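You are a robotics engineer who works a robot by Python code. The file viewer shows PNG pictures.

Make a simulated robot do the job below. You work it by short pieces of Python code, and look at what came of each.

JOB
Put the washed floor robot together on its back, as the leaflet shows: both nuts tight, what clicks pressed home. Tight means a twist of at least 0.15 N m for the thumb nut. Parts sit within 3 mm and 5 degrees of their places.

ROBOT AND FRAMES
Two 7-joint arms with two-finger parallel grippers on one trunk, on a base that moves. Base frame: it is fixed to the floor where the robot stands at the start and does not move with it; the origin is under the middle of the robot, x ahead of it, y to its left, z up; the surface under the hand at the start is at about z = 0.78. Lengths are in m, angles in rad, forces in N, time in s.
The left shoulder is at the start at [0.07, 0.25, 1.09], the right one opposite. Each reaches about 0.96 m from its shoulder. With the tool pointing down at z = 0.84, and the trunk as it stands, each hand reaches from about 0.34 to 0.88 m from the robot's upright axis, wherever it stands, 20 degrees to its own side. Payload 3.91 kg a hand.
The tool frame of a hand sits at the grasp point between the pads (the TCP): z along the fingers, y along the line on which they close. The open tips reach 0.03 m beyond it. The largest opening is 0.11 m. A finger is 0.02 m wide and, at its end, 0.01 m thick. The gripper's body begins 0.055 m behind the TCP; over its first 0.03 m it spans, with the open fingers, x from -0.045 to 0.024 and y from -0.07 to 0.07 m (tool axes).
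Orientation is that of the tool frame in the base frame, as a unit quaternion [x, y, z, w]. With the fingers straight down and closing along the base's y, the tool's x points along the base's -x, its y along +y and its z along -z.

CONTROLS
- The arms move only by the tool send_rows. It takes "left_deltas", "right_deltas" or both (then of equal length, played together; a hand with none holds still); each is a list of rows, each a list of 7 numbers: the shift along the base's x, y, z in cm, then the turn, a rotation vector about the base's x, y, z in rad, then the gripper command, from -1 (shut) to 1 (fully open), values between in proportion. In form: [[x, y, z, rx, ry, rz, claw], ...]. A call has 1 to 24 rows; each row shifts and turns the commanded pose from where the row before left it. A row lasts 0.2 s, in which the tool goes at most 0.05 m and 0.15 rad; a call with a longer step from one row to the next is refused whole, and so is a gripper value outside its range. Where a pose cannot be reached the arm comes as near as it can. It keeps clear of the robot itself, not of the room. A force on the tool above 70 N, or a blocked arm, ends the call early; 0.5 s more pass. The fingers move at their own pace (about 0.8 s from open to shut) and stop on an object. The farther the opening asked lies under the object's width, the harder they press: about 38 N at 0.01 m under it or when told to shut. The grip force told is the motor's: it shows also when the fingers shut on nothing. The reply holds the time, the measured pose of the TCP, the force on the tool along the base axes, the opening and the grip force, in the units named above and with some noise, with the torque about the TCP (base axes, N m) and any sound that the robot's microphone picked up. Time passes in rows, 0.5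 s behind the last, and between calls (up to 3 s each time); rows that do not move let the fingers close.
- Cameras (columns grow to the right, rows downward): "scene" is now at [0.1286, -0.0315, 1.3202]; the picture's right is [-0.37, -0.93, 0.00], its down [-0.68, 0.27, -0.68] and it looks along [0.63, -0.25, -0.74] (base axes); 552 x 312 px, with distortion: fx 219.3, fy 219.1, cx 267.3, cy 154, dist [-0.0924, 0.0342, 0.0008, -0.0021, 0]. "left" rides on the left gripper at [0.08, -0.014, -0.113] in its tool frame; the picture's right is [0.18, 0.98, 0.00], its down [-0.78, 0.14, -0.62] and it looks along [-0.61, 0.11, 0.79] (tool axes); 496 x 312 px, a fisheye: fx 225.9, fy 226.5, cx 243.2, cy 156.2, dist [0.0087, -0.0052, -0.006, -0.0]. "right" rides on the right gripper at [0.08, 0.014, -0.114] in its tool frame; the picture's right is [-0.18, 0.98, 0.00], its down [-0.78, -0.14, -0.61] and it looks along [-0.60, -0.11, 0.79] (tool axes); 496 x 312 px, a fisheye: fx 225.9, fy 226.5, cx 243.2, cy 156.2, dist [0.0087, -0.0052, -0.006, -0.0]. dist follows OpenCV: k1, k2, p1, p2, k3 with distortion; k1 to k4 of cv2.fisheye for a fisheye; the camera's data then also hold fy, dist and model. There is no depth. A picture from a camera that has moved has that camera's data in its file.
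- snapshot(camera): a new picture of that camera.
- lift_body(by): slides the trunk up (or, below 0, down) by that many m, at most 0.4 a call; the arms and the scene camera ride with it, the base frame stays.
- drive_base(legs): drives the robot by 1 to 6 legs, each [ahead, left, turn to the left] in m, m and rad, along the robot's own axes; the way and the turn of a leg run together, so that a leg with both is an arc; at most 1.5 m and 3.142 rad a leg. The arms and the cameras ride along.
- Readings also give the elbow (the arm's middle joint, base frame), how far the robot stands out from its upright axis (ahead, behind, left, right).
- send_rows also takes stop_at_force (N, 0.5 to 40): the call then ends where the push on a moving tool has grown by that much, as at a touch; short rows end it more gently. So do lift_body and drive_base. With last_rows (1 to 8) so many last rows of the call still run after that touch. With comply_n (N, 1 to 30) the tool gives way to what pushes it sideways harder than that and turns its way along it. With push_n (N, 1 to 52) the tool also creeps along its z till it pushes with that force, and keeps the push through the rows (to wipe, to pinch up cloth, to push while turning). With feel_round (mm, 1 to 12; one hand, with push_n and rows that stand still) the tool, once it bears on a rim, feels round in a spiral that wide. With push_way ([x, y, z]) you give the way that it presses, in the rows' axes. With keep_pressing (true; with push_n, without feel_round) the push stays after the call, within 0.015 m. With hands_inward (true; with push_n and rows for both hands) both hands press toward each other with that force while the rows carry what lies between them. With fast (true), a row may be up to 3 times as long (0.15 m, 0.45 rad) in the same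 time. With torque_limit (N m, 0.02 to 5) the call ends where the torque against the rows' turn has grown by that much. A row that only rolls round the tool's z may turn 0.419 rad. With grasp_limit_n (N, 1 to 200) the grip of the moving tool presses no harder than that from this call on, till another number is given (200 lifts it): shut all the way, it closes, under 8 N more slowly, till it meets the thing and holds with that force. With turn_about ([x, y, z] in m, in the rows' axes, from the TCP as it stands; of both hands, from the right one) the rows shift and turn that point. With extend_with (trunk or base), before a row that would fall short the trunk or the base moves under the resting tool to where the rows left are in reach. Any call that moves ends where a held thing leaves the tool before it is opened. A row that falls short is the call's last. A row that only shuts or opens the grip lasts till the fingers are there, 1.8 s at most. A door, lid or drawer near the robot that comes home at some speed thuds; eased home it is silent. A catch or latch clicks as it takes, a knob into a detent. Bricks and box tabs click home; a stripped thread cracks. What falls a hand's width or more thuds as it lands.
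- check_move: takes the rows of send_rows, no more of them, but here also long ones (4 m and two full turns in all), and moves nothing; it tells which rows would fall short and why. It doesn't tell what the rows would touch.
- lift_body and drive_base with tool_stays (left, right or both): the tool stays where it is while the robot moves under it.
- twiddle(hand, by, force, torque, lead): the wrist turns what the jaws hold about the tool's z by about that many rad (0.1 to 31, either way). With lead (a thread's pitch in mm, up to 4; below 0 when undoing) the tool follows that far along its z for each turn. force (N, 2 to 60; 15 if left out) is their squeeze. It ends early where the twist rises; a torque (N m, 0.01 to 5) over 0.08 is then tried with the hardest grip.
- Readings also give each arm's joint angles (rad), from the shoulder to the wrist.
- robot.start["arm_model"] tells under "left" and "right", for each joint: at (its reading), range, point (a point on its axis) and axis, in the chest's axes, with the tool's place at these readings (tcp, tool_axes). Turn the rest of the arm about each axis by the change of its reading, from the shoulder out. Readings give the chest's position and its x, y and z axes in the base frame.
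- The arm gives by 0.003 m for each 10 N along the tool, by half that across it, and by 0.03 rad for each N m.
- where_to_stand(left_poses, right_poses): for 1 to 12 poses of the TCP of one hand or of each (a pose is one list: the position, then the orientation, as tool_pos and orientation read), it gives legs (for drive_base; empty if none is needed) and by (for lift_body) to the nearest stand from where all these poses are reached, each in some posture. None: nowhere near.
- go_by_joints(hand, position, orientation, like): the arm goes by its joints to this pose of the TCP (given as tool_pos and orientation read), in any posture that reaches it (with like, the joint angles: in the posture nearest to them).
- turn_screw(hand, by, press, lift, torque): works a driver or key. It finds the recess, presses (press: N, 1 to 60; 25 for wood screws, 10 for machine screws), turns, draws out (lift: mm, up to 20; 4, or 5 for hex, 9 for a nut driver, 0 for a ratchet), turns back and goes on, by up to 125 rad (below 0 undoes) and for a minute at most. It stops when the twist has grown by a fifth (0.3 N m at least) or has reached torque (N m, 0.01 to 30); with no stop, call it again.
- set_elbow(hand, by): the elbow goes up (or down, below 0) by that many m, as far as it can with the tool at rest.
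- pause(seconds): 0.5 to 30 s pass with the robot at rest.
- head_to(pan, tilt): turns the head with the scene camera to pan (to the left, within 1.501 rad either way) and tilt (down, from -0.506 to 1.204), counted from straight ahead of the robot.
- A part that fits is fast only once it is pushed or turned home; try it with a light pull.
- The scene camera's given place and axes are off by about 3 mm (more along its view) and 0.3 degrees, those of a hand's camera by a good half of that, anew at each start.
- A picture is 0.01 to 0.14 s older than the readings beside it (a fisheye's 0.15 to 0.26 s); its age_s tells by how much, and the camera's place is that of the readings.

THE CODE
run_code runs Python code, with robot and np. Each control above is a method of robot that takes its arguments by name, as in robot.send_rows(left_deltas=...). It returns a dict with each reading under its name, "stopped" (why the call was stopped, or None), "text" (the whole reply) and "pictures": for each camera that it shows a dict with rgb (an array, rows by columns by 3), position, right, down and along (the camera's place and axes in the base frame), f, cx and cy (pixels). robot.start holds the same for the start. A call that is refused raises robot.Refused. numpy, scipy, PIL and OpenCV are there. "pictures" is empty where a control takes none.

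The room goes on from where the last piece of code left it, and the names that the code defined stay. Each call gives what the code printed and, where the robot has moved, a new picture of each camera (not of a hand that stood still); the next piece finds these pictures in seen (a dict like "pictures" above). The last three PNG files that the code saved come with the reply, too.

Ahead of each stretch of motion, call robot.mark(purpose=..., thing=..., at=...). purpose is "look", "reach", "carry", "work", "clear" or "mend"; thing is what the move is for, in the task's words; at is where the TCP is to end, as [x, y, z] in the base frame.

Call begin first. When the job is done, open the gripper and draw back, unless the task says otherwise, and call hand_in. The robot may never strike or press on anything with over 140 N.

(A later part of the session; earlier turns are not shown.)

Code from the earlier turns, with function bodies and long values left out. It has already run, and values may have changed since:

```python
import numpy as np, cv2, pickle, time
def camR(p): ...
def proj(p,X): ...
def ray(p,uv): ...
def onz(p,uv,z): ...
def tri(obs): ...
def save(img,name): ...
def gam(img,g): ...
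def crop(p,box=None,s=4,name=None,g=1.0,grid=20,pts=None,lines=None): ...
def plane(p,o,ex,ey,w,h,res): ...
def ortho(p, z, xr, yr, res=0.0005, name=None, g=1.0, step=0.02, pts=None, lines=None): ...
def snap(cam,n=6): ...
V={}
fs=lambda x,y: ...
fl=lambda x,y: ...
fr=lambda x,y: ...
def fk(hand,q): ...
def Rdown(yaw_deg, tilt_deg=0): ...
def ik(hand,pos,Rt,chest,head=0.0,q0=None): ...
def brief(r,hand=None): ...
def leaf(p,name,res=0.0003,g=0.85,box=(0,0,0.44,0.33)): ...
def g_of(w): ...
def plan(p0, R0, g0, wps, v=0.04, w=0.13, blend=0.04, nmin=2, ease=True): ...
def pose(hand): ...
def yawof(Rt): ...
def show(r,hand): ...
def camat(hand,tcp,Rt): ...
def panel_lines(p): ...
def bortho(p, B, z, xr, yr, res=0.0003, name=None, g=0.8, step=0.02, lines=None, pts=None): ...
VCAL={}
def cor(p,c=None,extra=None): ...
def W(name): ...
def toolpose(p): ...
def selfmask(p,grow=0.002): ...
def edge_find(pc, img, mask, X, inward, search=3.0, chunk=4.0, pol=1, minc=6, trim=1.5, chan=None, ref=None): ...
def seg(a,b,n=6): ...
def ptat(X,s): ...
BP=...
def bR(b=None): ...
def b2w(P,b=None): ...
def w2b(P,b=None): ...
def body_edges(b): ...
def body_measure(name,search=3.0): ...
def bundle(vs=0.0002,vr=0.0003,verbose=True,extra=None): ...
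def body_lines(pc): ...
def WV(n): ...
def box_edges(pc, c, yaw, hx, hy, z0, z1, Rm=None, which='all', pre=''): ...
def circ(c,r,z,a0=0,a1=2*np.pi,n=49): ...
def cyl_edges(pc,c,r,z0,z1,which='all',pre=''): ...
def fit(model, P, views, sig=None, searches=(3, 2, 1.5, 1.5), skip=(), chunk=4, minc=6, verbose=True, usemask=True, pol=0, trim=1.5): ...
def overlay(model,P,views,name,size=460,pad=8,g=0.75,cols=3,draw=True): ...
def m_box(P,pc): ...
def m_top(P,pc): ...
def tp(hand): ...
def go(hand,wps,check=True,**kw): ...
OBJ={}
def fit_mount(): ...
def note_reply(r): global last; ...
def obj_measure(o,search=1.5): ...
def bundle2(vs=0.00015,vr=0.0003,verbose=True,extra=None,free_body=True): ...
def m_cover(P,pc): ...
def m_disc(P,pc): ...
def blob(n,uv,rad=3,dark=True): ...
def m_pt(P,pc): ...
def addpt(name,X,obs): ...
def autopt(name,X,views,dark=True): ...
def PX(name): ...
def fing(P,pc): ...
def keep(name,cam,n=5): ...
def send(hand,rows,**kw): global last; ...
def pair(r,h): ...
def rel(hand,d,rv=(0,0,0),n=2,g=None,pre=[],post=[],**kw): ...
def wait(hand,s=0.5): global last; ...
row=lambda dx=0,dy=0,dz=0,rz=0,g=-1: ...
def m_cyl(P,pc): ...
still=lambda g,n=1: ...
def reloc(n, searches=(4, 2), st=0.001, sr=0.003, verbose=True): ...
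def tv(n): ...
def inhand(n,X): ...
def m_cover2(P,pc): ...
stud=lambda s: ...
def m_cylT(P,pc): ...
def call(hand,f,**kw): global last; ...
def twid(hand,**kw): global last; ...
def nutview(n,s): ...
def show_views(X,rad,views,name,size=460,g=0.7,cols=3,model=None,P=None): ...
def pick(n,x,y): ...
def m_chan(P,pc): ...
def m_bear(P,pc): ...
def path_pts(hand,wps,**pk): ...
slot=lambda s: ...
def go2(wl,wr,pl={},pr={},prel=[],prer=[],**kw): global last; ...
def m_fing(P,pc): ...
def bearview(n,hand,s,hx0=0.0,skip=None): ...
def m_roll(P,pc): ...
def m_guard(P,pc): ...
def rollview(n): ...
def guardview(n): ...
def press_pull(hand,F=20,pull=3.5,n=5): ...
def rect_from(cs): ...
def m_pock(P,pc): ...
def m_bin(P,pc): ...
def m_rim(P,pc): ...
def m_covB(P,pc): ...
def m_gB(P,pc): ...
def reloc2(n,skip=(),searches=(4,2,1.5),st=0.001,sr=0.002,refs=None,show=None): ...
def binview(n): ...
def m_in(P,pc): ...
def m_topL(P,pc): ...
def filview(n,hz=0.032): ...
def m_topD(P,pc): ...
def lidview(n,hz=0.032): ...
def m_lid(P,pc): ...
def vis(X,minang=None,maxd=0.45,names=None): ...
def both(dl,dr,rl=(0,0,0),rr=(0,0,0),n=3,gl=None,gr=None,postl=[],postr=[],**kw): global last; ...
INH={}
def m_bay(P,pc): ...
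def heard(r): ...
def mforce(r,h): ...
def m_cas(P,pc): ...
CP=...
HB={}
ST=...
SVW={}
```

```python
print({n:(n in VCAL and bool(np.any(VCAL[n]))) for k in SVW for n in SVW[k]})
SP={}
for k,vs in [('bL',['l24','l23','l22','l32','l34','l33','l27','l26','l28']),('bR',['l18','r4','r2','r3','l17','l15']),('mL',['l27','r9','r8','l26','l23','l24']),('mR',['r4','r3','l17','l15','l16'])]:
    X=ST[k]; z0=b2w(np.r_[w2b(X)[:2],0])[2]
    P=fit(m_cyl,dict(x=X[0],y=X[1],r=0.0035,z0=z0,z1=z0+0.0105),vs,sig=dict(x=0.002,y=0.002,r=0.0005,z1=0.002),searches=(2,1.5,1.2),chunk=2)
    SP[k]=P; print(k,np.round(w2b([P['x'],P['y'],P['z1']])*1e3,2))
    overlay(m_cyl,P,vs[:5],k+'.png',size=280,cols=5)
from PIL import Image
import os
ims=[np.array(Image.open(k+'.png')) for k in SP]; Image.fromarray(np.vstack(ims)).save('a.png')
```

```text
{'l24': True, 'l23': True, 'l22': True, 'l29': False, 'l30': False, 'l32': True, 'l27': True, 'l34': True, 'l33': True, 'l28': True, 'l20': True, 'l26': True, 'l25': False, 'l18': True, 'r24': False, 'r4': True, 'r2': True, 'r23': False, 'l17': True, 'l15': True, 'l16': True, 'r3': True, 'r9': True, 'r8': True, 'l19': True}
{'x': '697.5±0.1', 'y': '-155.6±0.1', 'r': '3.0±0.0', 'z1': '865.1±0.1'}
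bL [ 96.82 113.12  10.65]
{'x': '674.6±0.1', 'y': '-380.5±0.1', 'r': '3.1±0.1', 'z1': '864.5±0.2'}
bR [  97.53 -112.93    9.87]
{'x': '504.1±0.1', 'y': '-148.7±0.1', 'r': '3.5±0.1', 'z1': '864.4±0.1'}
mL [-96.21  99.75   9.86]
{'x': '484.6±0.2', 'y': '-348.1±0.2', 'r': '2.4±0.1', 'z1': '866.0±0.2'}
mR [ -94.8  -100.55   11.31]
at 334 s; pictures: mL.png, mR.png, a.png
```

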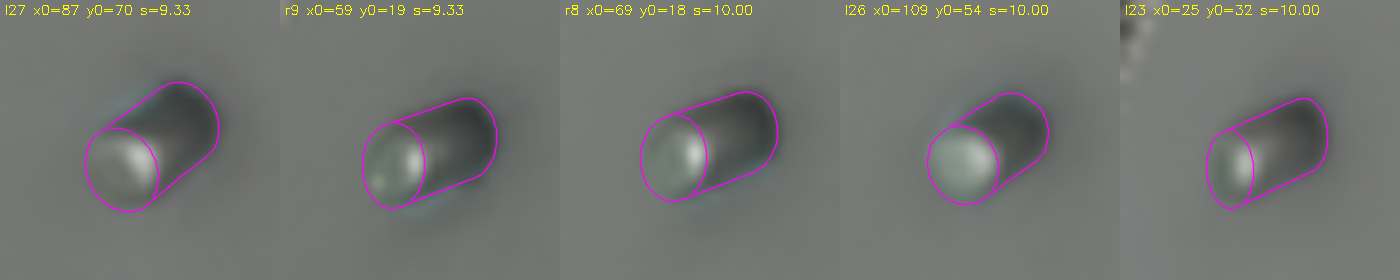

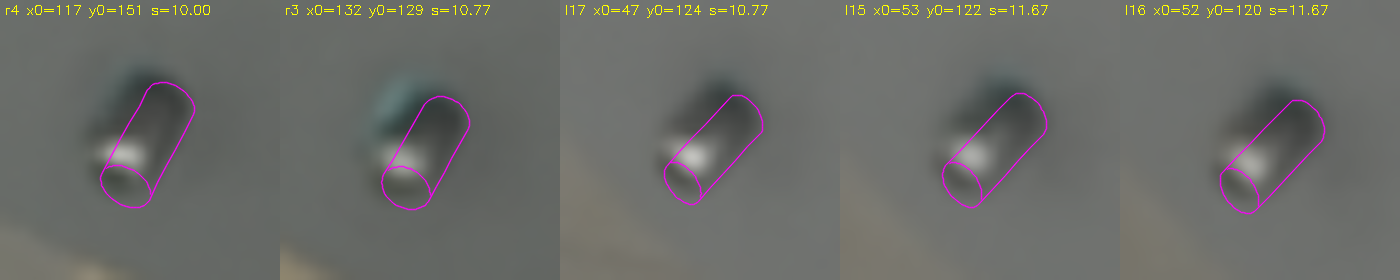

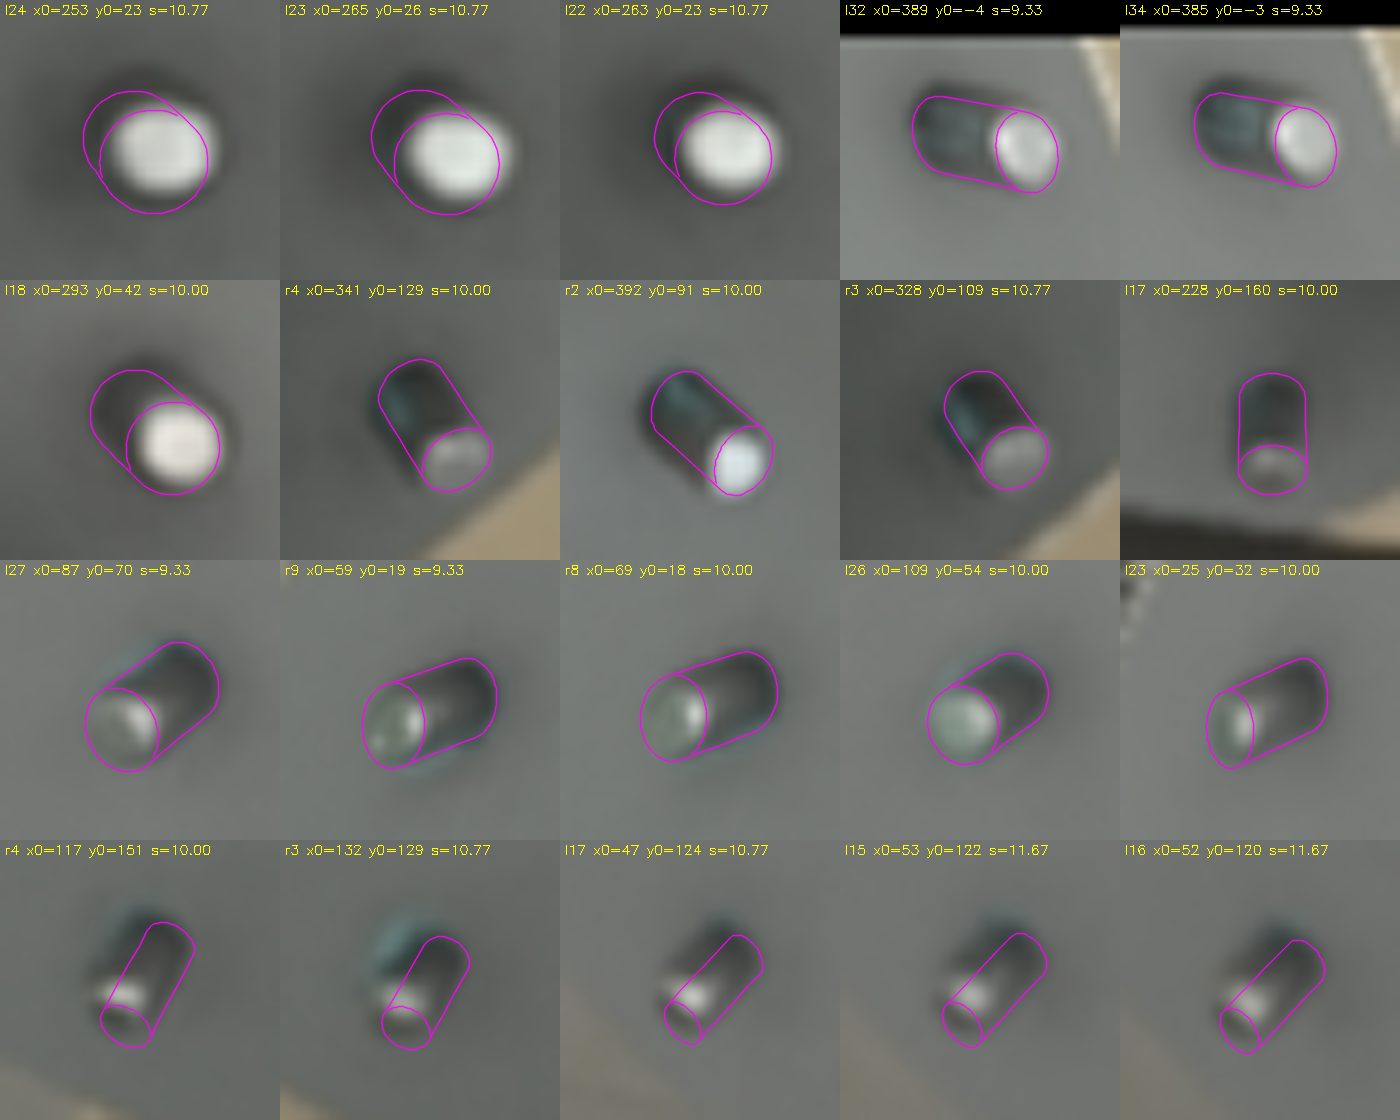

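```python
def bright_c(n,X,rad=5):
    pc=WV(n); u=proj(pc,np.array(X)); g=np.asarray(V[n]['rgb'],float).mean(2)
    for it in range(3):
        yy,xx=np.mgrid[:g.shape[0],:g.shape[1]]; m=(xx-u[0])**2+(yy-u[1])**2<(rad+1.5)**2
        lo=np.median(g[((xx-u[0])**2+(yy-u[1])**2<(rad+6)**2)&~m]); hi=g[m].max()
        w=np.clip((g-lo-0.3*(hi-lo))/(0.4*(hi-lo)),0,1)*m
        u=np.array([(w*xx).sum(),(w*yy).sum()])/w.sum()
    return u
for k,X,vs in [('bL',b2w([0.0975,0.113,0.01]),['l24','l23','l22','l32','l33','l34','l27','l26']),('bR',b2w([0.0975,-0.113,0.01]),['l18','r2','r4','r3'])]:
    obs=[(WV(n),bright_c(n,X,4.5)) for n in vs]
    p,res=tri(obs); print(k,np.round(w2b(p)*1e3,2),res)
    print([np.round(w2b(onz(pc,u,X[2]))[:2]*1e3,1).tolist() for pc,u in obs])
for k,Y,vs in [('mL',0.0998,['l27','r9','r8','l26','l23','l24']),('mR',-0.0998,['r4','r3','l17','l15','l16'])]:
    X=b2w([-0.0962,Y,0])
    P=fit(m_cyl,dict(x=X[0],y=X[1],r=0.0035,z0=X[2],z1=X[2]+0.010),vs,sig=dict(x=0.001,y=0.001),searches=(1.5,1.2,1),chunk=2)
    SP[k]=P; print(k,np.round(w2b([P['x'],P['y'],P['z1']])*1e3,2))
    overlay(m_cyl,P,vs[:5],k+'.png',size=280,cols=5)
```

```text
bL [ 97.67 113.85   9.29] [[0.07, -0.03], [-0.14, -0.26], [0.3, -0.12], [0.16, -0.09], [-0.02, 0.02], [0.18, 0.3], [-0.24, 0.15], [-0.25, -0.05]]
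[[97.5, 113.9], [97.7, 113.8], [97.4, 113.8], [97.0, 113.5], [97.2, 113.7], [96.9, 113.8], [97.3, 114.3], [97.5, 114.1]]
bR [  97.9  -113.33    9.48] [[-0.77, -0.34], [0.19, -0.09], [-0.32, -0.01], [-0.08, 0.54]]
[[97.6, -113.6], [97.4, -113.8], [97.9, -113.0], [97.7, -112.4]]
{'x': '504.2±0.1', 'y': '-148.7±0.1'}
mL [-96.19  99.74  10.  ]
{'x': '483.4±0.1', 'y': '-347.1±0.1'}
mR [-96.05 -99.74  10.  ]
at 334 s; pictures: mL.png, mR.png
```

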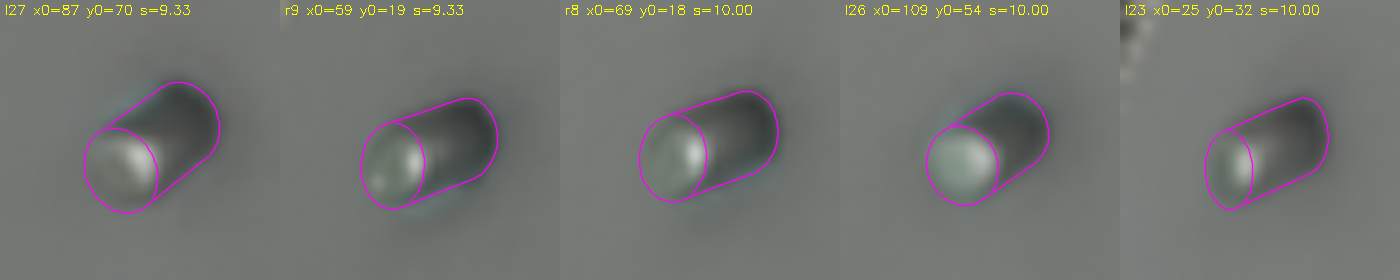

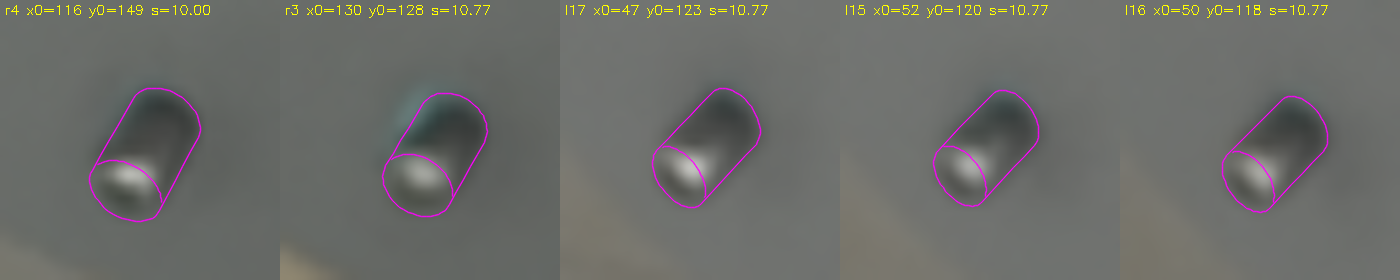

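```python
pL=OBJ['padL']['P']; pR=OBJ['padR']['P']
print([v for v in vis([pL['x'],pL['y'],0.8],maxd=0.45) if not v[2]]); print([v for v in vis([pR['x'],pR['y'],0.8],maxd=0.45) if not v[2]])
show_views([pL['x'],pL['y'],0.8],0.058,['l3','l4','l5','l21','l35','l36'],'a.png',size=460,g=0.6)
show_views([pR['x'],pR['y'],0.8],0.058,['l6','l16','r2','r3','r23','r24'],'b.png',size=460,g=0.6)
```

```text
[('l4', 0.329, False, 51), ('l5', 0.303, False, 58), ('l9', 0.376, False, 63), ('l10', 0.367, False, 66), ('l13', 0.247, False, 49), ('l14', 0.232, False, 53), ('l21', 0.181, False, 24), ('l35', 0.236, False, 30), ('l36', 0.21, False, 34)]
[('l11', 0.34, False, 49), ('l15', 0.314, False, 44), ('l16', 0.313, False, 44), ('l17', 0.308, False, 46), ('l19', 0.302, False, 47), ('l20', 0.245, False, 33), ('r3', 0.338, False, 46), ('r4', 0.314, False, 50), ('l31', 0.376, False, 55), ('l33', 0.379, False, 55), ('r8', 0.363, False, 53), ('r9', 0.356, False, 55), ('r11', 0.431, False, 56), ('r12', 0.411, False, 60), ('r13', 0.42, False, 59), ('r15', 0.428, False, 57), ('r18', 0.422, False, 58), ('r19', 0.42, False, 59), ('r20', 0.42, False, 59), ('r21', 0.421, False, 58), ('r22', 0.424, False, 58), ('r24', 0.237, False, 42)]
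at 334 s; pictures: a.png, b.png
```

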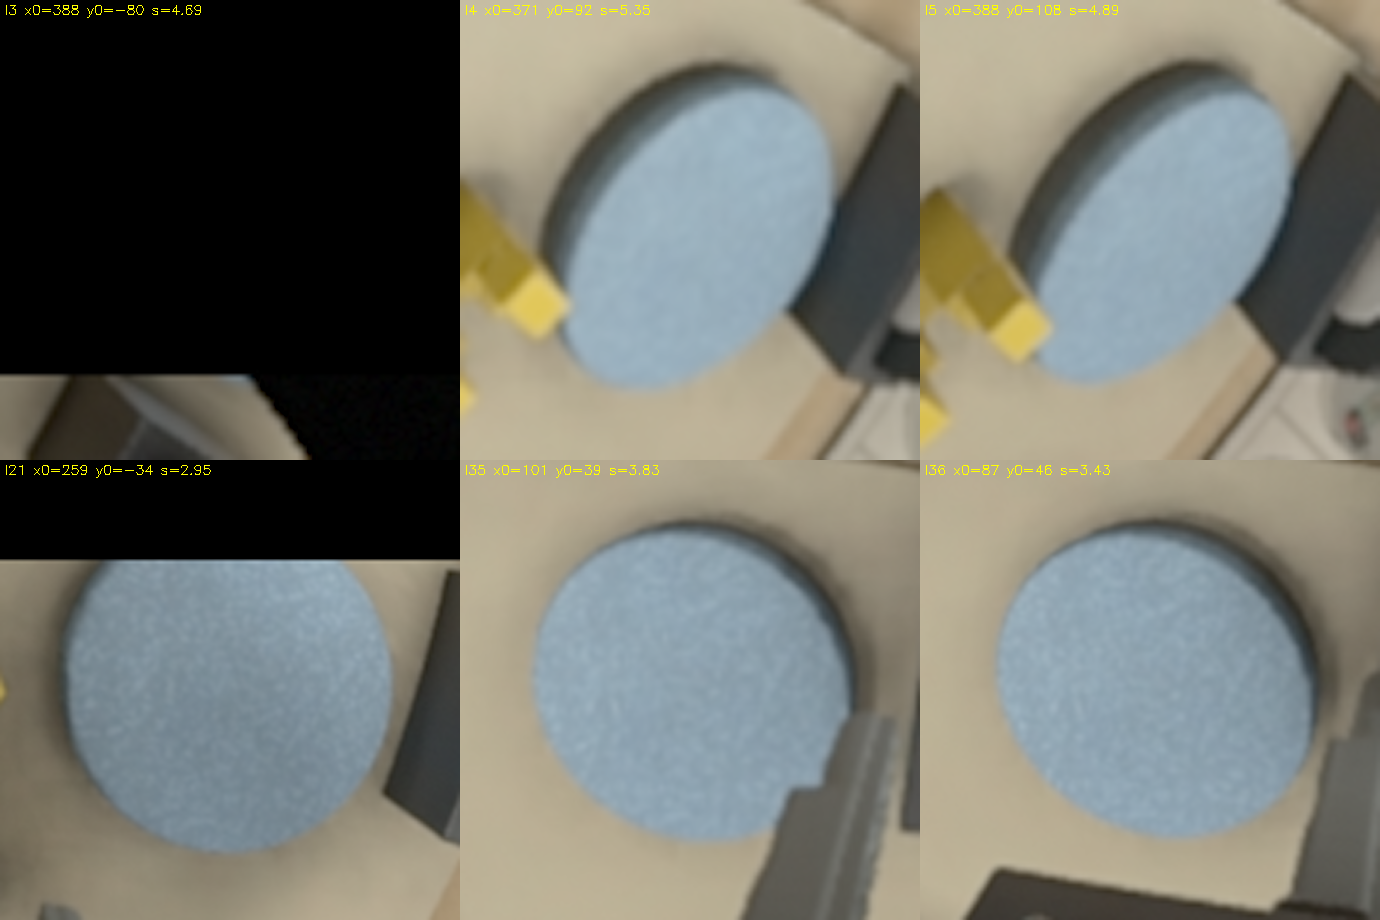

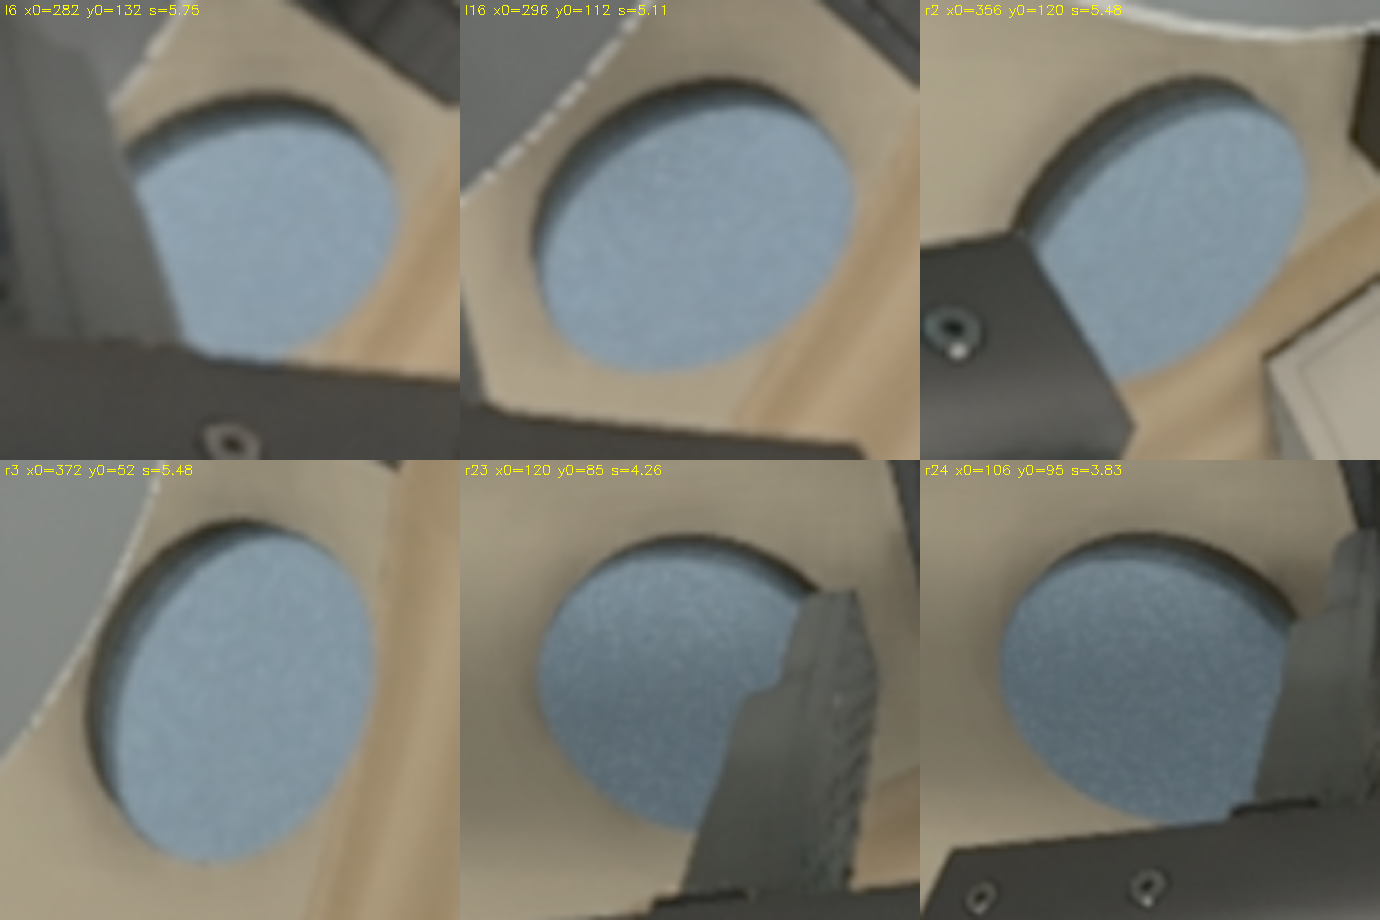

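```python
show_views([0.652,0.036,0.805],0.05,['l4','l5','l9','l13','l14','l36'],'tmp1.png',size=460,g=0.6)
show_views([0.527,-0.478,0.805],0.05,['r2','r5','r7','r10','r14','r25'],'tmp2.png',size=460,g=0.6)
def ang(p,c): d=p[:2]-[c['x'],c['y']]; return round(float(np.degrees(np.arctan2(d[1],d[0]))),1),round(float(np.hypot(*d))*1e3,1),round(float(p[2]),4)
for ob in [[('l4',106,99),('l5',566,100),('l9',1064,85),('l36',1068,583)],[('l4',394,180),('l5',846,179),('l9',1277,180),('l36',1269,590)],[('l5',618,365),('l9',1057,375),('l36',1200,855)]]:
    p,res=tri([pick(*o) for o in ob]); print('L',ang(p,HB['left']),res)
for ob in [[('r2',72,172),('r5',603,73),('r7',1069,66),('r14',683,487)],[('r2',388,92),('r5',859,202),('r7',1306,197)],[('r2',283,385)]]:
    if len(ob)>1: p,res=tri([pick(*o) for o in ob]); print('R',ang(p,HB['right']),res)
for n,pts in [('r2',[(72,172),(388,92),(283,385)]),('r25',[(1041,560),(1345,632),(1140,847)]),('r14',[(683,487),(541,777),(818,742)])]:
    print(n,[ang(onz(*pick(n,*q),0.80),HB['right']) for q in pts])
for n,pts in [('l5',[(566,100),(846,179),(618,365)])]:
    print(n,[ang(onz(*pick(n,*q),0.80),HB['left']) for q in pts])
import os
for f in ['tmp1.png','tmp2.png']: os.remove(f)
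```

```text
L (143.5, 40.8, 0.7974) [[0.3, 0.15], [0.76, -0.18], [-0.8, -0.29], [-0.25, 0.23]]
L (23.1, 43.8, 0.7994) [[0.3, -0.02], [0.18, -0.32], [-0.26, -0.56], [-0.17, 0.92]]
L (-95.2, 42.5, 0.8001) [[0.52, -0.35], [-0.35, -0.21], [-0.16, 0.47]]
R (179.4, 24.7, 0.7925) [[25.49, -6.82], [17.21, 8.73], [19.61, 11.51], [-28.65, 50.71]]
R (83.2, 43.1, 0.8014) [[0.03, -0.94], [-0.47, -0.04], [-0.09, 0.79]]
r2 [(-156.4, 42.1, 0.8), (82.4, 42.5, 0.8), (-37.1, 43.2, 0.8)]
r25 [(-156.8, 42.1, 0.8), (82.6, 42.4, 0.8), (-36.8, 43.4, 0.8)]
r14 [(80.8, 43.1, 0.8), (-155.2, 41.1, 0.8), (-35.2, 45.3, 0.8)]
l5 [(143.9, 42.3, 0.8), (23.3, 43.3, 0.8), (-95.6, 43.1, 0.8)]
at 334 s; pictures: none, as the robot has not moved
```

```python
robot.mark(purpose='clear',thing='left wheel',at=[0.603,-0.129,0.888])
r=send('left',[row(0,0,-0.0013),row(0,0,0,g=g_of(0.028))])
pl,_=tp('left'); pr,_=tp('right')
wl=[(pl+[0,0,0.04],None,g_of(0.03)),(np.array([0.468,-0.077,0.915]),Rdown(-6),g_of(0.044)),(np.array([CP['x'],CP['y'],0.871]),Rdown(-6),g_of(0.044))]
wr=[(pr+[0,0,0.038],None,g_of(0.03)),(np.array([0.529,-0.470,0.912]),Rdown(-6),g_of(0.036)),(np.array([HB['right']['x'],HB['right']['y'],0.855]),Rdown(-6),g_of(0.036))]
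print(np.round(path_pts('left',wl,blend=0.02),3)); print(np.round(path_pts('right',wr,blend=0.02,v=0.03),3))
robot.mark(purpose='reach',thing='caster (left hand) and right side brush (right hand)',at=[CP['x'],CP['y'],0.871])
go2(wl,wr,pl=dict(blend=0.02),pr=dict(blend=0.02,v=0.03))
wait('left'); keep('l38','left'); keep('r26','right'); keep('s18','scene')
```

```text
t 335.3 left pos [0.6022, -0.1293, 0.8875] yaw -6.0 z [ 0.008 -0.002] F [-0.9, -0.3, -0.2] T [0.0, 0.03, 0.02] w 0.0285 gf 0.1 stopped None ["left joints allow a turn about the tool's z of: [4.363, -1.92]"]
[[ 0.603 -0.13   0.905]
 [ 0.588 -0.125  0.928]
 [ 0.557 -0.112  0.925]
 [ 0.525 -0.1    0.921]
 [ 0.494 -0.087  0.918]
 [ 0.467 -0.077  0.904]
 [ 0.462 -0.075  0.881]
 [ 0.46  -0.074  0.871]]
[[ 0.578 -0.386  0.903]
 [ 0.573 -0.395  0.925]
 [ 0.559 -0.419  0.922]
 [ 0.545 -0.443  0.917]
 [ 0.532 -0.465  0.909]
 [ 0.527 -0.473  0.883]
 [ 0.526 -0.475  0.863]
 [ 0.526 -0.475  0.855]]
t 337.5 left pos [0.4588, -0.0746, 0.8694] yaw -6.1 z [ 0.002 -0.004] F [0.7, -0.5, -0.9] T [0.0, 0.0, -0.02] w 0.0434 gf 0.0 stopped None ["left joints allow a turn about the tool's z of: [4.887, -1.745]", "right joints allow a turn about the tool's z of: [4.887, -1.222]"]
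   rows 8 err mm [-1.2 -0.1 -1.8]
t 337.5 right pos [0.5255, -0.4781, 0.8535] yaw -6.0 z [-0.004 -0.004] F [0.2, -0.3, 0.4] T [0.01, -0.02, -0.01] w 0.0356 gf 0.0 stopped None ["left joints allow a turn about the tool's z of: [4.887, -1.745]", "right joints allow a turn about the tool's z of: [4.887, -1.222]"]
   rows 8 err mm [-0.2 -0.7  0.1]
t 338.0 left pos [0.4589, -0.0746, 0.8695] yaw -6.1 z [ 0.002 -0.004] F [-0.8, 0.3, -0.4] T [0.01, 0.04, 0.0] w 0.0434 gf 0.0 stopped None []
at 338 s; pictures: scene, right, left
```

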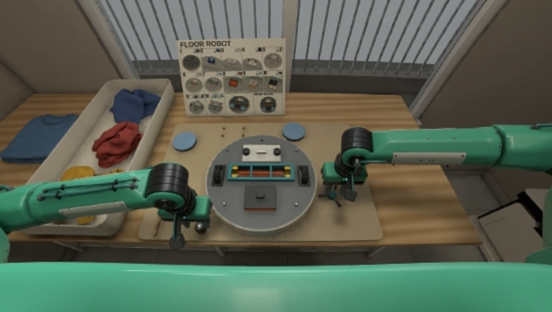

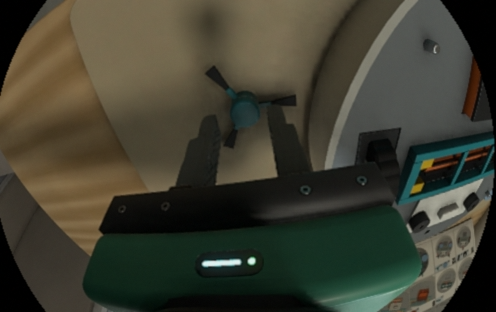

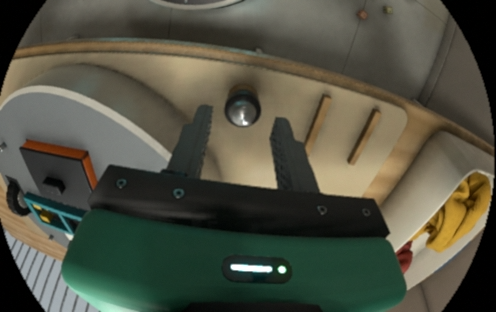

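```python
CP2=fit(m_cas,dict(CP),['l38'],sig=dict(x=0.003,y=0.003,r=0.0005,z1=0.001,h=0.0005,rh=0.0005,zm=0.001),searches=(3,2,1.5,1.5),skip=('ball',))
print(np.round(inhand('l38',[CP2['x'],CP2['y'],CP2['z1']])*1e3,1),tv('l38')[0])
overlay(m_cas,CP2,['l38'],'a.png',size=600,g=0.6)
B2=fit(m_cyl,dict(HB['right'],r=0.0113),['r26'],sig=dict(x=0.003,y=0.003,r=0.0003,z1=0.0005,z0=0.0005),searches=(4,2,1.5,1.5))
print(np.round(inhand('r26',[B2['x'],B2['y'],B2['z1']])*1e3,1),tv('r26')[0])
overlay(m_cyl,B2,['r26'],'b.png',size=600,g=0.5)
reloc2('r26',skip=['bay','roll','bin','whL','whR','cas']); reloc2('l38',skip=['bay','roll','bin','whL','whR','cas'])
```

```text
{'x': '458.3±0.4', 'y': '-74.3±0.1', 'r': '14.4±0.2', 'z1': '821.8±0.7', 'h': '11.1±0.4', 'rh': '13.4±0.2', 'zm': '793.2±0.8'}
[ 0.7  0.1 47.4] [ 0.4588 -0.0742  0.8693]
{'x': '526.1±0.2', 'y': '-475.1±0.1', 'r': '11.4±0.1', 'z1': '814.7±0.4', 'z0': '792.1±0.4'}
[-0.4  1.  40.6] [ 0.5257 -0.4759  0.8553]
r26 30 mad 0.06 shift [ 0.14 -0.44 -0.41] turn [-0.16  0.15 -0.37] {'got': (3, 0.0), 'rim': (27, 0.06)}
l38 23 mad 0.04 shift [0.3  0.42 0.04] turn [-0.19  0.08  0.57] {'rim': (23, 0.04)}
at 338 s; pictures: a.png, b.png
```

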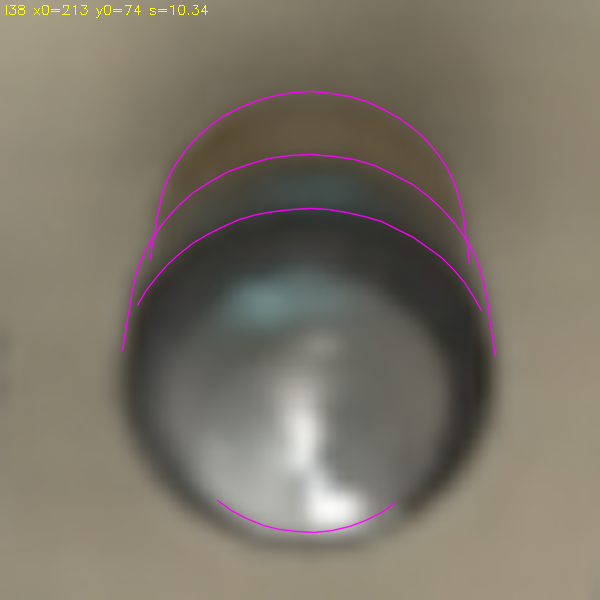

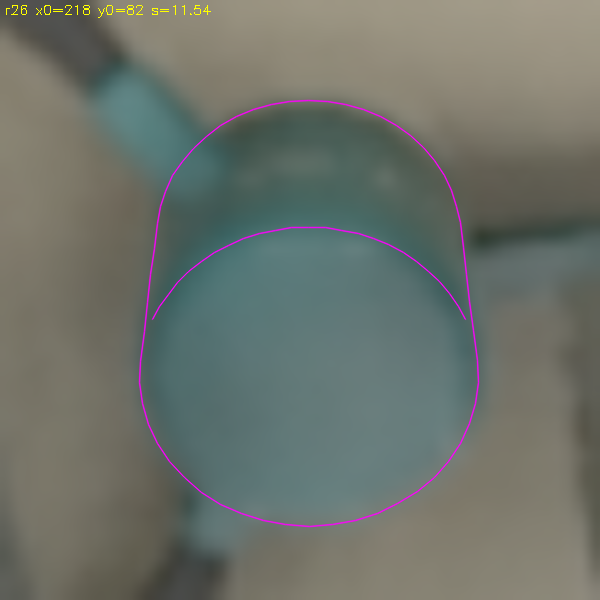

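```python
robot.mark(purpose='reach',thing='caster (left hand) and right side brush (right hand)',at=[0.4585,-0.0743,0.842])
r=both([-0.0003,0.0001,-0.0270],[0.0005,0.001,-0.0207],gl=g_of(0.038),gr=g_of(0.032),postl=still(-1,2),postr=still(-1,2))
wait('left'); keep('l39','left'); keep('r27','right')
```

```text
t 339.7 left pos [0.4594, -0.0752, 0.8412] yaw -6.0 z [-0.    -0.004] F [-0.9, 1.2, -0.1] T [-0.01, 0.0, -0.01] w 0.0279 gf 38.2 stopped None ["left joints allow a turn about the tool's z of: [4.887, -1.92]", "right joints allow a turn about the tool's z of: [5.236, -1.222]"]
t 339.7 right pos [0.5256, -0.4765, 0.8345] yaw -6.1 z [-0.006 -0.004] F [-0.6, 0.0, 0.4] T [0.02, 0.0, -0.03] w 0.0218 gf 38.1 stopped None ["left joints allow a turn about the tool's z of: [4.887, -1.92]", "right joints allow a turn about the tool's z of: [5.236, -1.222]"]
t 340.2 left pos [0.4594, -0.0752, 0.8412] yaw -6.0 z [-0.    -0.004] F [0.6, -0.1, -0.1] T [0.0, 0.0, 0.01] w 0.0279 gf 38.0 stopped None []
at 340 s; pictures: scene, right, left
```

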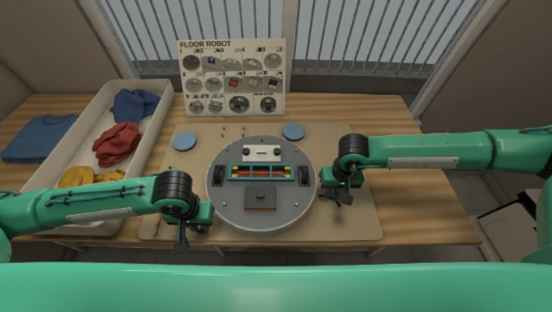

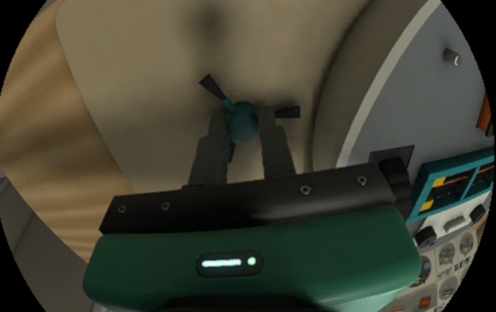

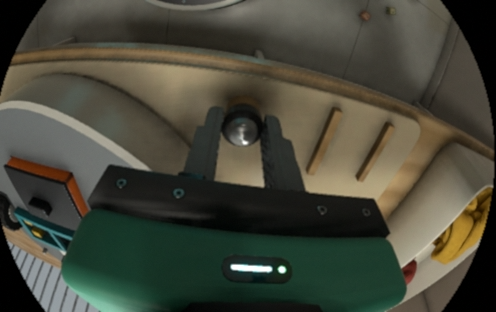

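```python
CP3=fit(m_cas,dict(CP2),['l39'],sig=dict(x=0.002,y=0.002,z1=0.0007,zm=0.001),searches=(3,2,1.5,1.5),skip=('ball',),usemask=False)
print(np.round(inhand('l39',[CP3['x'],CP3['y'],CP3['z1']])*1e3,1),tv('l39')[0])
overlay(m_cas,CP3,['l39'],'a.png',size=600,g=0.5)
B3=fit(m_cyl,dict(B2),['r27'],sig=dict(x=0.002,y=0.002,z1=0.0005,z0=0.0005),searches=(3,2,1.5,1.5),usemask=False)
print(np.round(inhand('r27',[B3['x'],B3['y'],B3['z1']])*1e3,1),tv('r27')[0])
overlay(m_cyl,B3,['r27'],'b.png',size=600,g=0.5)
INH['cas']=inhand('l39',[CP3['x'],CP3['y'],CP3['z1']]); INH['bR']=inhand('r27',[B3['x'],B3['y'],B3['z1']])
H=b2w([BP['cx'],0,0]); print(H)
pl,_=tp('left')
wl=[(pl+[0,0,0.10],None,-1),(H+[-0.012,0.009,0.085],Rdown(-6),-1),(H+[0,0,0.055],Rdown(-6),-1)]
print(np.round(path_pts('left',wl,blend=0.035,v=0.035),3))
```

```text
{'x': '459.2±0.2', 'y': '-73.6±0.1', 'z1': '821.5±0.5', 'zm': '792.8±0.7'}
[ 0.1 -0.1 21.1] [ 0.4592 -0.0734  0.8426]
{'x': '527.3±0.2', 'y': '-475.0±0.1', 'z1': '814.1±0.3', 'z0': '792.4±0.4'}
[-0.3 -0.2 21. ] [ 0.5271 -0.4747  0.8351]
[ 0.732  -0.273   0.8545]
[[ 0.459 -0.073  0.857]
 [ 0.459 -0.073  0.888]
 [ 0.461 -0.074  0.921]
 [ 0.479 -0.088  0.941]
 [ 0.505 -0.107  0.942]
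 [ 0.532 -0.126  0.942]
 [ 0.558 -0.146  0.941]
 [ 0.584 -0.165  0.941]
 [ 0.611 -0.184  0.941]
 [ 0.637 -0.204  0.941]
 [ 0.664 -0.223  0.94 ]
 [ 0.69  -0.242  0.94 ]
 [ 0.715 -0.261  0.932]
 [ 0.729 -0.27   0.918]
 [ 0.732 -0.273  0.91 ]]
at 340 s; pictures: a.png, b.png
```

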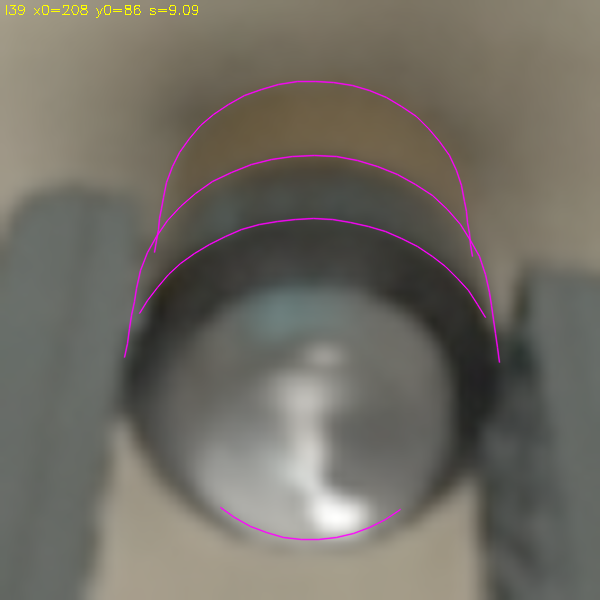

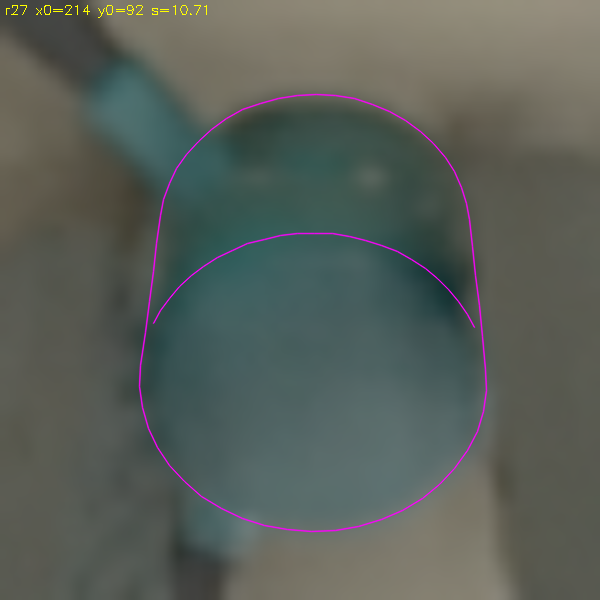

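```python
robot.mark(purpose='carry',thing='caster',at=[0.732,-0.273,0.91])
pl,_=tp('left'); pr,_=tp('right')
wl=[(pl+[0,0,0.10],None,-1),(H+[-0.012,0.009,0.085],Rdown(-6),-1),(H+[0,0,0.056],Rdown(-6),-1)]
wr=[(pr+[0,0,0.085],None,-1),(np.array([0.585,-0.462,0.932]),Rdown(-35),-1)]
go2(wl,wr,pl=dict(blend=0.035,v=0.035),pr=dict(blend=0.03,v=0.018),prel=[row(0,0,0.005)],prer=[row(0,0,0.004)])
wait('left'); keep('l40','left'); keep('r28','right'); keep('s19','scene')
```

```text
t 344.4 left pos [0.7326, -0.2756, 0.9114] yaw -6.4 z [0.    0.004] F [-0.6, 0.2, 0.1] T [0.0, 0.02, 0.01] w 0.0279 gf 38.4 stopped None ["left joints allow a turn about the tool's z of: [4.014, -2.094]", "right joints allow a turn about the tool's z of: [4.363, -1.571]"]
   rows 15 err mm [-0.4 -2.9  0.5]
t 344.4 right pos [0.5835, -0.4634, 0.9309] yaw -35.0 z [ 0.01  -0.001] F [0.7, -0.5, -0.8] T [0.0, 0.0, 0.0] w 0.0218 gf 37.9 stopped None ["left joints allow a turn about the tool's z of: [4.014, -2.094]", "right joints allow a turn about the tool's z of: [4.363, -1.571]"]
   rows 15 err mm [-0.2 -0.1  0.1]
t 344.9 left pos [0.7327, -0.2753, 0.9114] yaw -6.4 z [0.    0.004] F [-0.8, -0.5, -0.4] T [0.01, 0.02, -0.02] w 0.0279 gf 37.8 stopped None []
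at 345 s; pictures: scene, right, left
```

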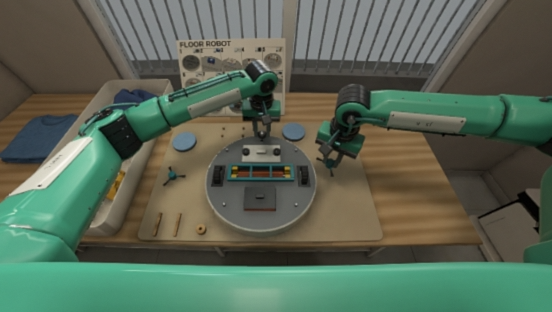

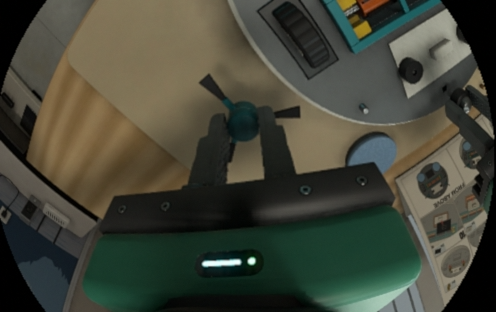

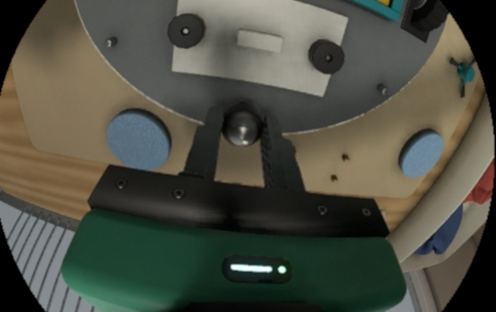

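```python
reloc2('l40',skip=['bay','roll','bin','whL','whR','cas']); reloc2('r28',skip=['bay','roll','bin','whL','whR','cas'])
t,Rt=tv('l40'); c=t+Rt.apply(INH['cas']); print(np.round(w2b(c)*1e3,1),np.round(Rt.apply([0,0,1]),4))
def m_ch(P,pc):
    d=m_cyl(P,pc); E=body_edges(BP)
    for k in E:
        if k.startswith('cas'): d[k]=(E[k][0],E[k][1])
    return d
P=dict(x=c[0],y=c[1],r=0.0144,z0=c[2]-0.0113,z1=c[2])
show_views(c-[0,0,0.015],0.032,['l40','r28'],'a.png',size=700,g=0.55,cols=2)
show_views(c-[0,0,0.015],0.032,['l40','r28'],'b.png',size=700,g=0.55,cols=2,model=m_ch,P=P)
```

```text
l40 105 mad 0.12 shift [-0.3   0.98  0.11] turn [ 1.03 -2.92  0.75] {'cov': (46, 0.09), 'got': (2, 0.24), 'rim': (57, 0.15)}
r28 99 mad 0.08 shift [-1.66  0.29 -1.56] turn [-1.41 -2.37 -0.27] {'cov': (24, 0.03), 'gat': (15, 0.12), 'gbt': (2, 0.03), 'got': (13, 0.57), 'rim': (45, 0.07)}
[143.2  -1.6  35.8] [ 0.0026  0.0027 -1.    ]
at 345 s; pictures: a.png, b.png
```

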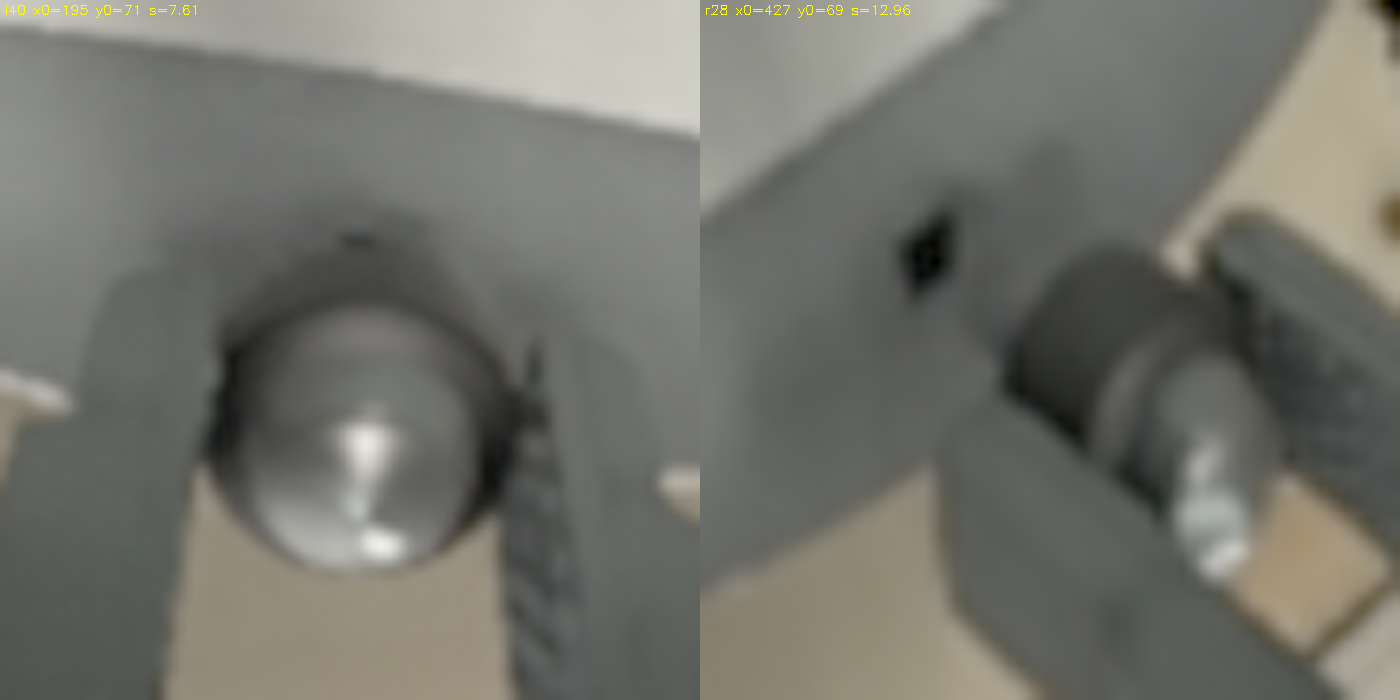

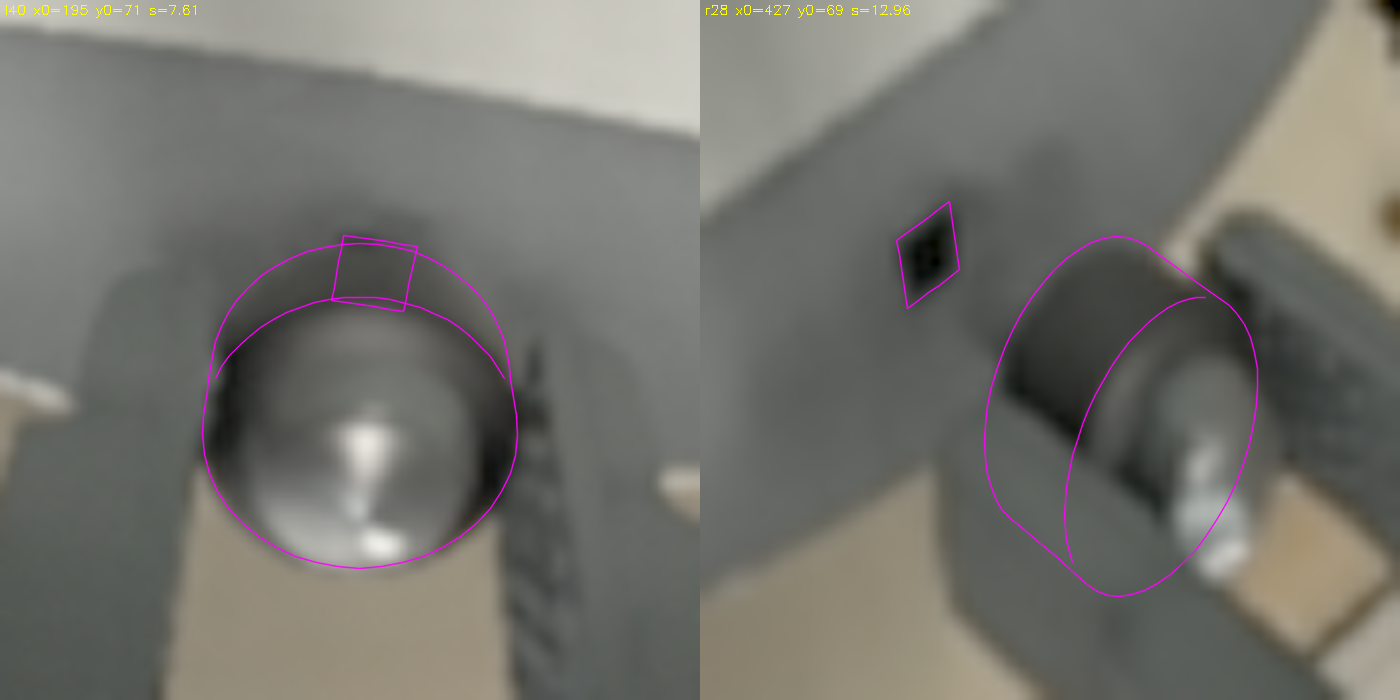

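```python
robot.mark(purpose='carry',thing='caster',at=[0.733,-0.274,0.887])
r=send('left',[row(0.0003,0.0015,-0.004),row(0,0,-0.004),row(0,0,-0.004),row(0,0,-0.004),row(0,0,-0.004),row(0,0,-0.003),row(0,0,-0.003)],stop_at_force=4)
print(heard(r))
```

```text
t 347.1 left pos [0.7322, -0.2738, 0.8862] yaw -6.4 z [0.    0.002] F [0.2, -1.0, -2.0] T [-0.03, 0.01, 0.0] w 0.0279 gf 37.6 stopped stopped in row 7 (left hand): the force on the tool changed by as much as was asked; the commanded pose now lies on the row's line, as far along as the tool got ["left joints allow a turn about the tool's z of: [4.014, -2.269]", 'heard: snap', "stopped in row 7 (left hand): the force on the tool changed by as much as was asked; the commanded pose now lies on the row's line, as far along as the tool got"]
['heard: snap']
at 347 s; pictures: scene, left
```

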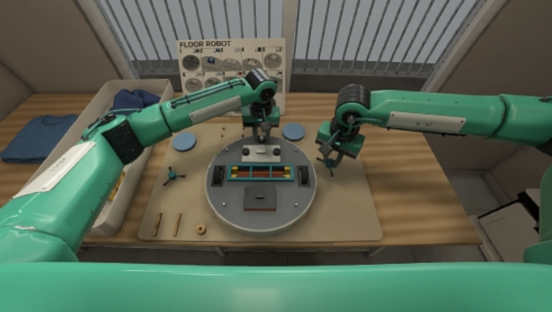

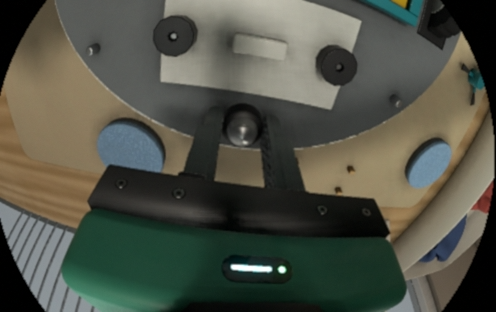

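```python
robot.mark(purpose='work',thing='caster',at=[0.732,-0.274,0.886])
r=send('left',still(-1,3),push_n=15); print(heard(r),r['left_wrist_force'])
F=r['left_wrist_force'][2]
r=send('left',[row(0,0,0.00043*F+0.002)]+still(-1,3)); print(heard(r),mforce(r,'left'))
```

```text
t 348.1 left pos [0.7321, -0.2738, 0.8862] yaw -6.4 z [0.002 0.002] F [-2.8, 1.2, 16.1] T [0.03, 0.08, 0.03] w 0.0279 gf 38.1 stopped None ["left joints allow a turn about the tool's z of: [4.014, -2.269]"]
[] [-2.8, 1.2, 16.1]
t 348.9 left pos [0.7322, -0.2738, 0.8862] yaw -6.4 z [-0.002  0.002] F [-0.4, -1.0, -3.2] T [-0.03, 0.0, -0.01] w 0.0279 gf 37.9 stopped None ["left joints allow a turn about the tool's z of: [4.014, -2.269]"]
[] [-1.15, -0.16, -1.74]
at 349 s; pictures: scene
```

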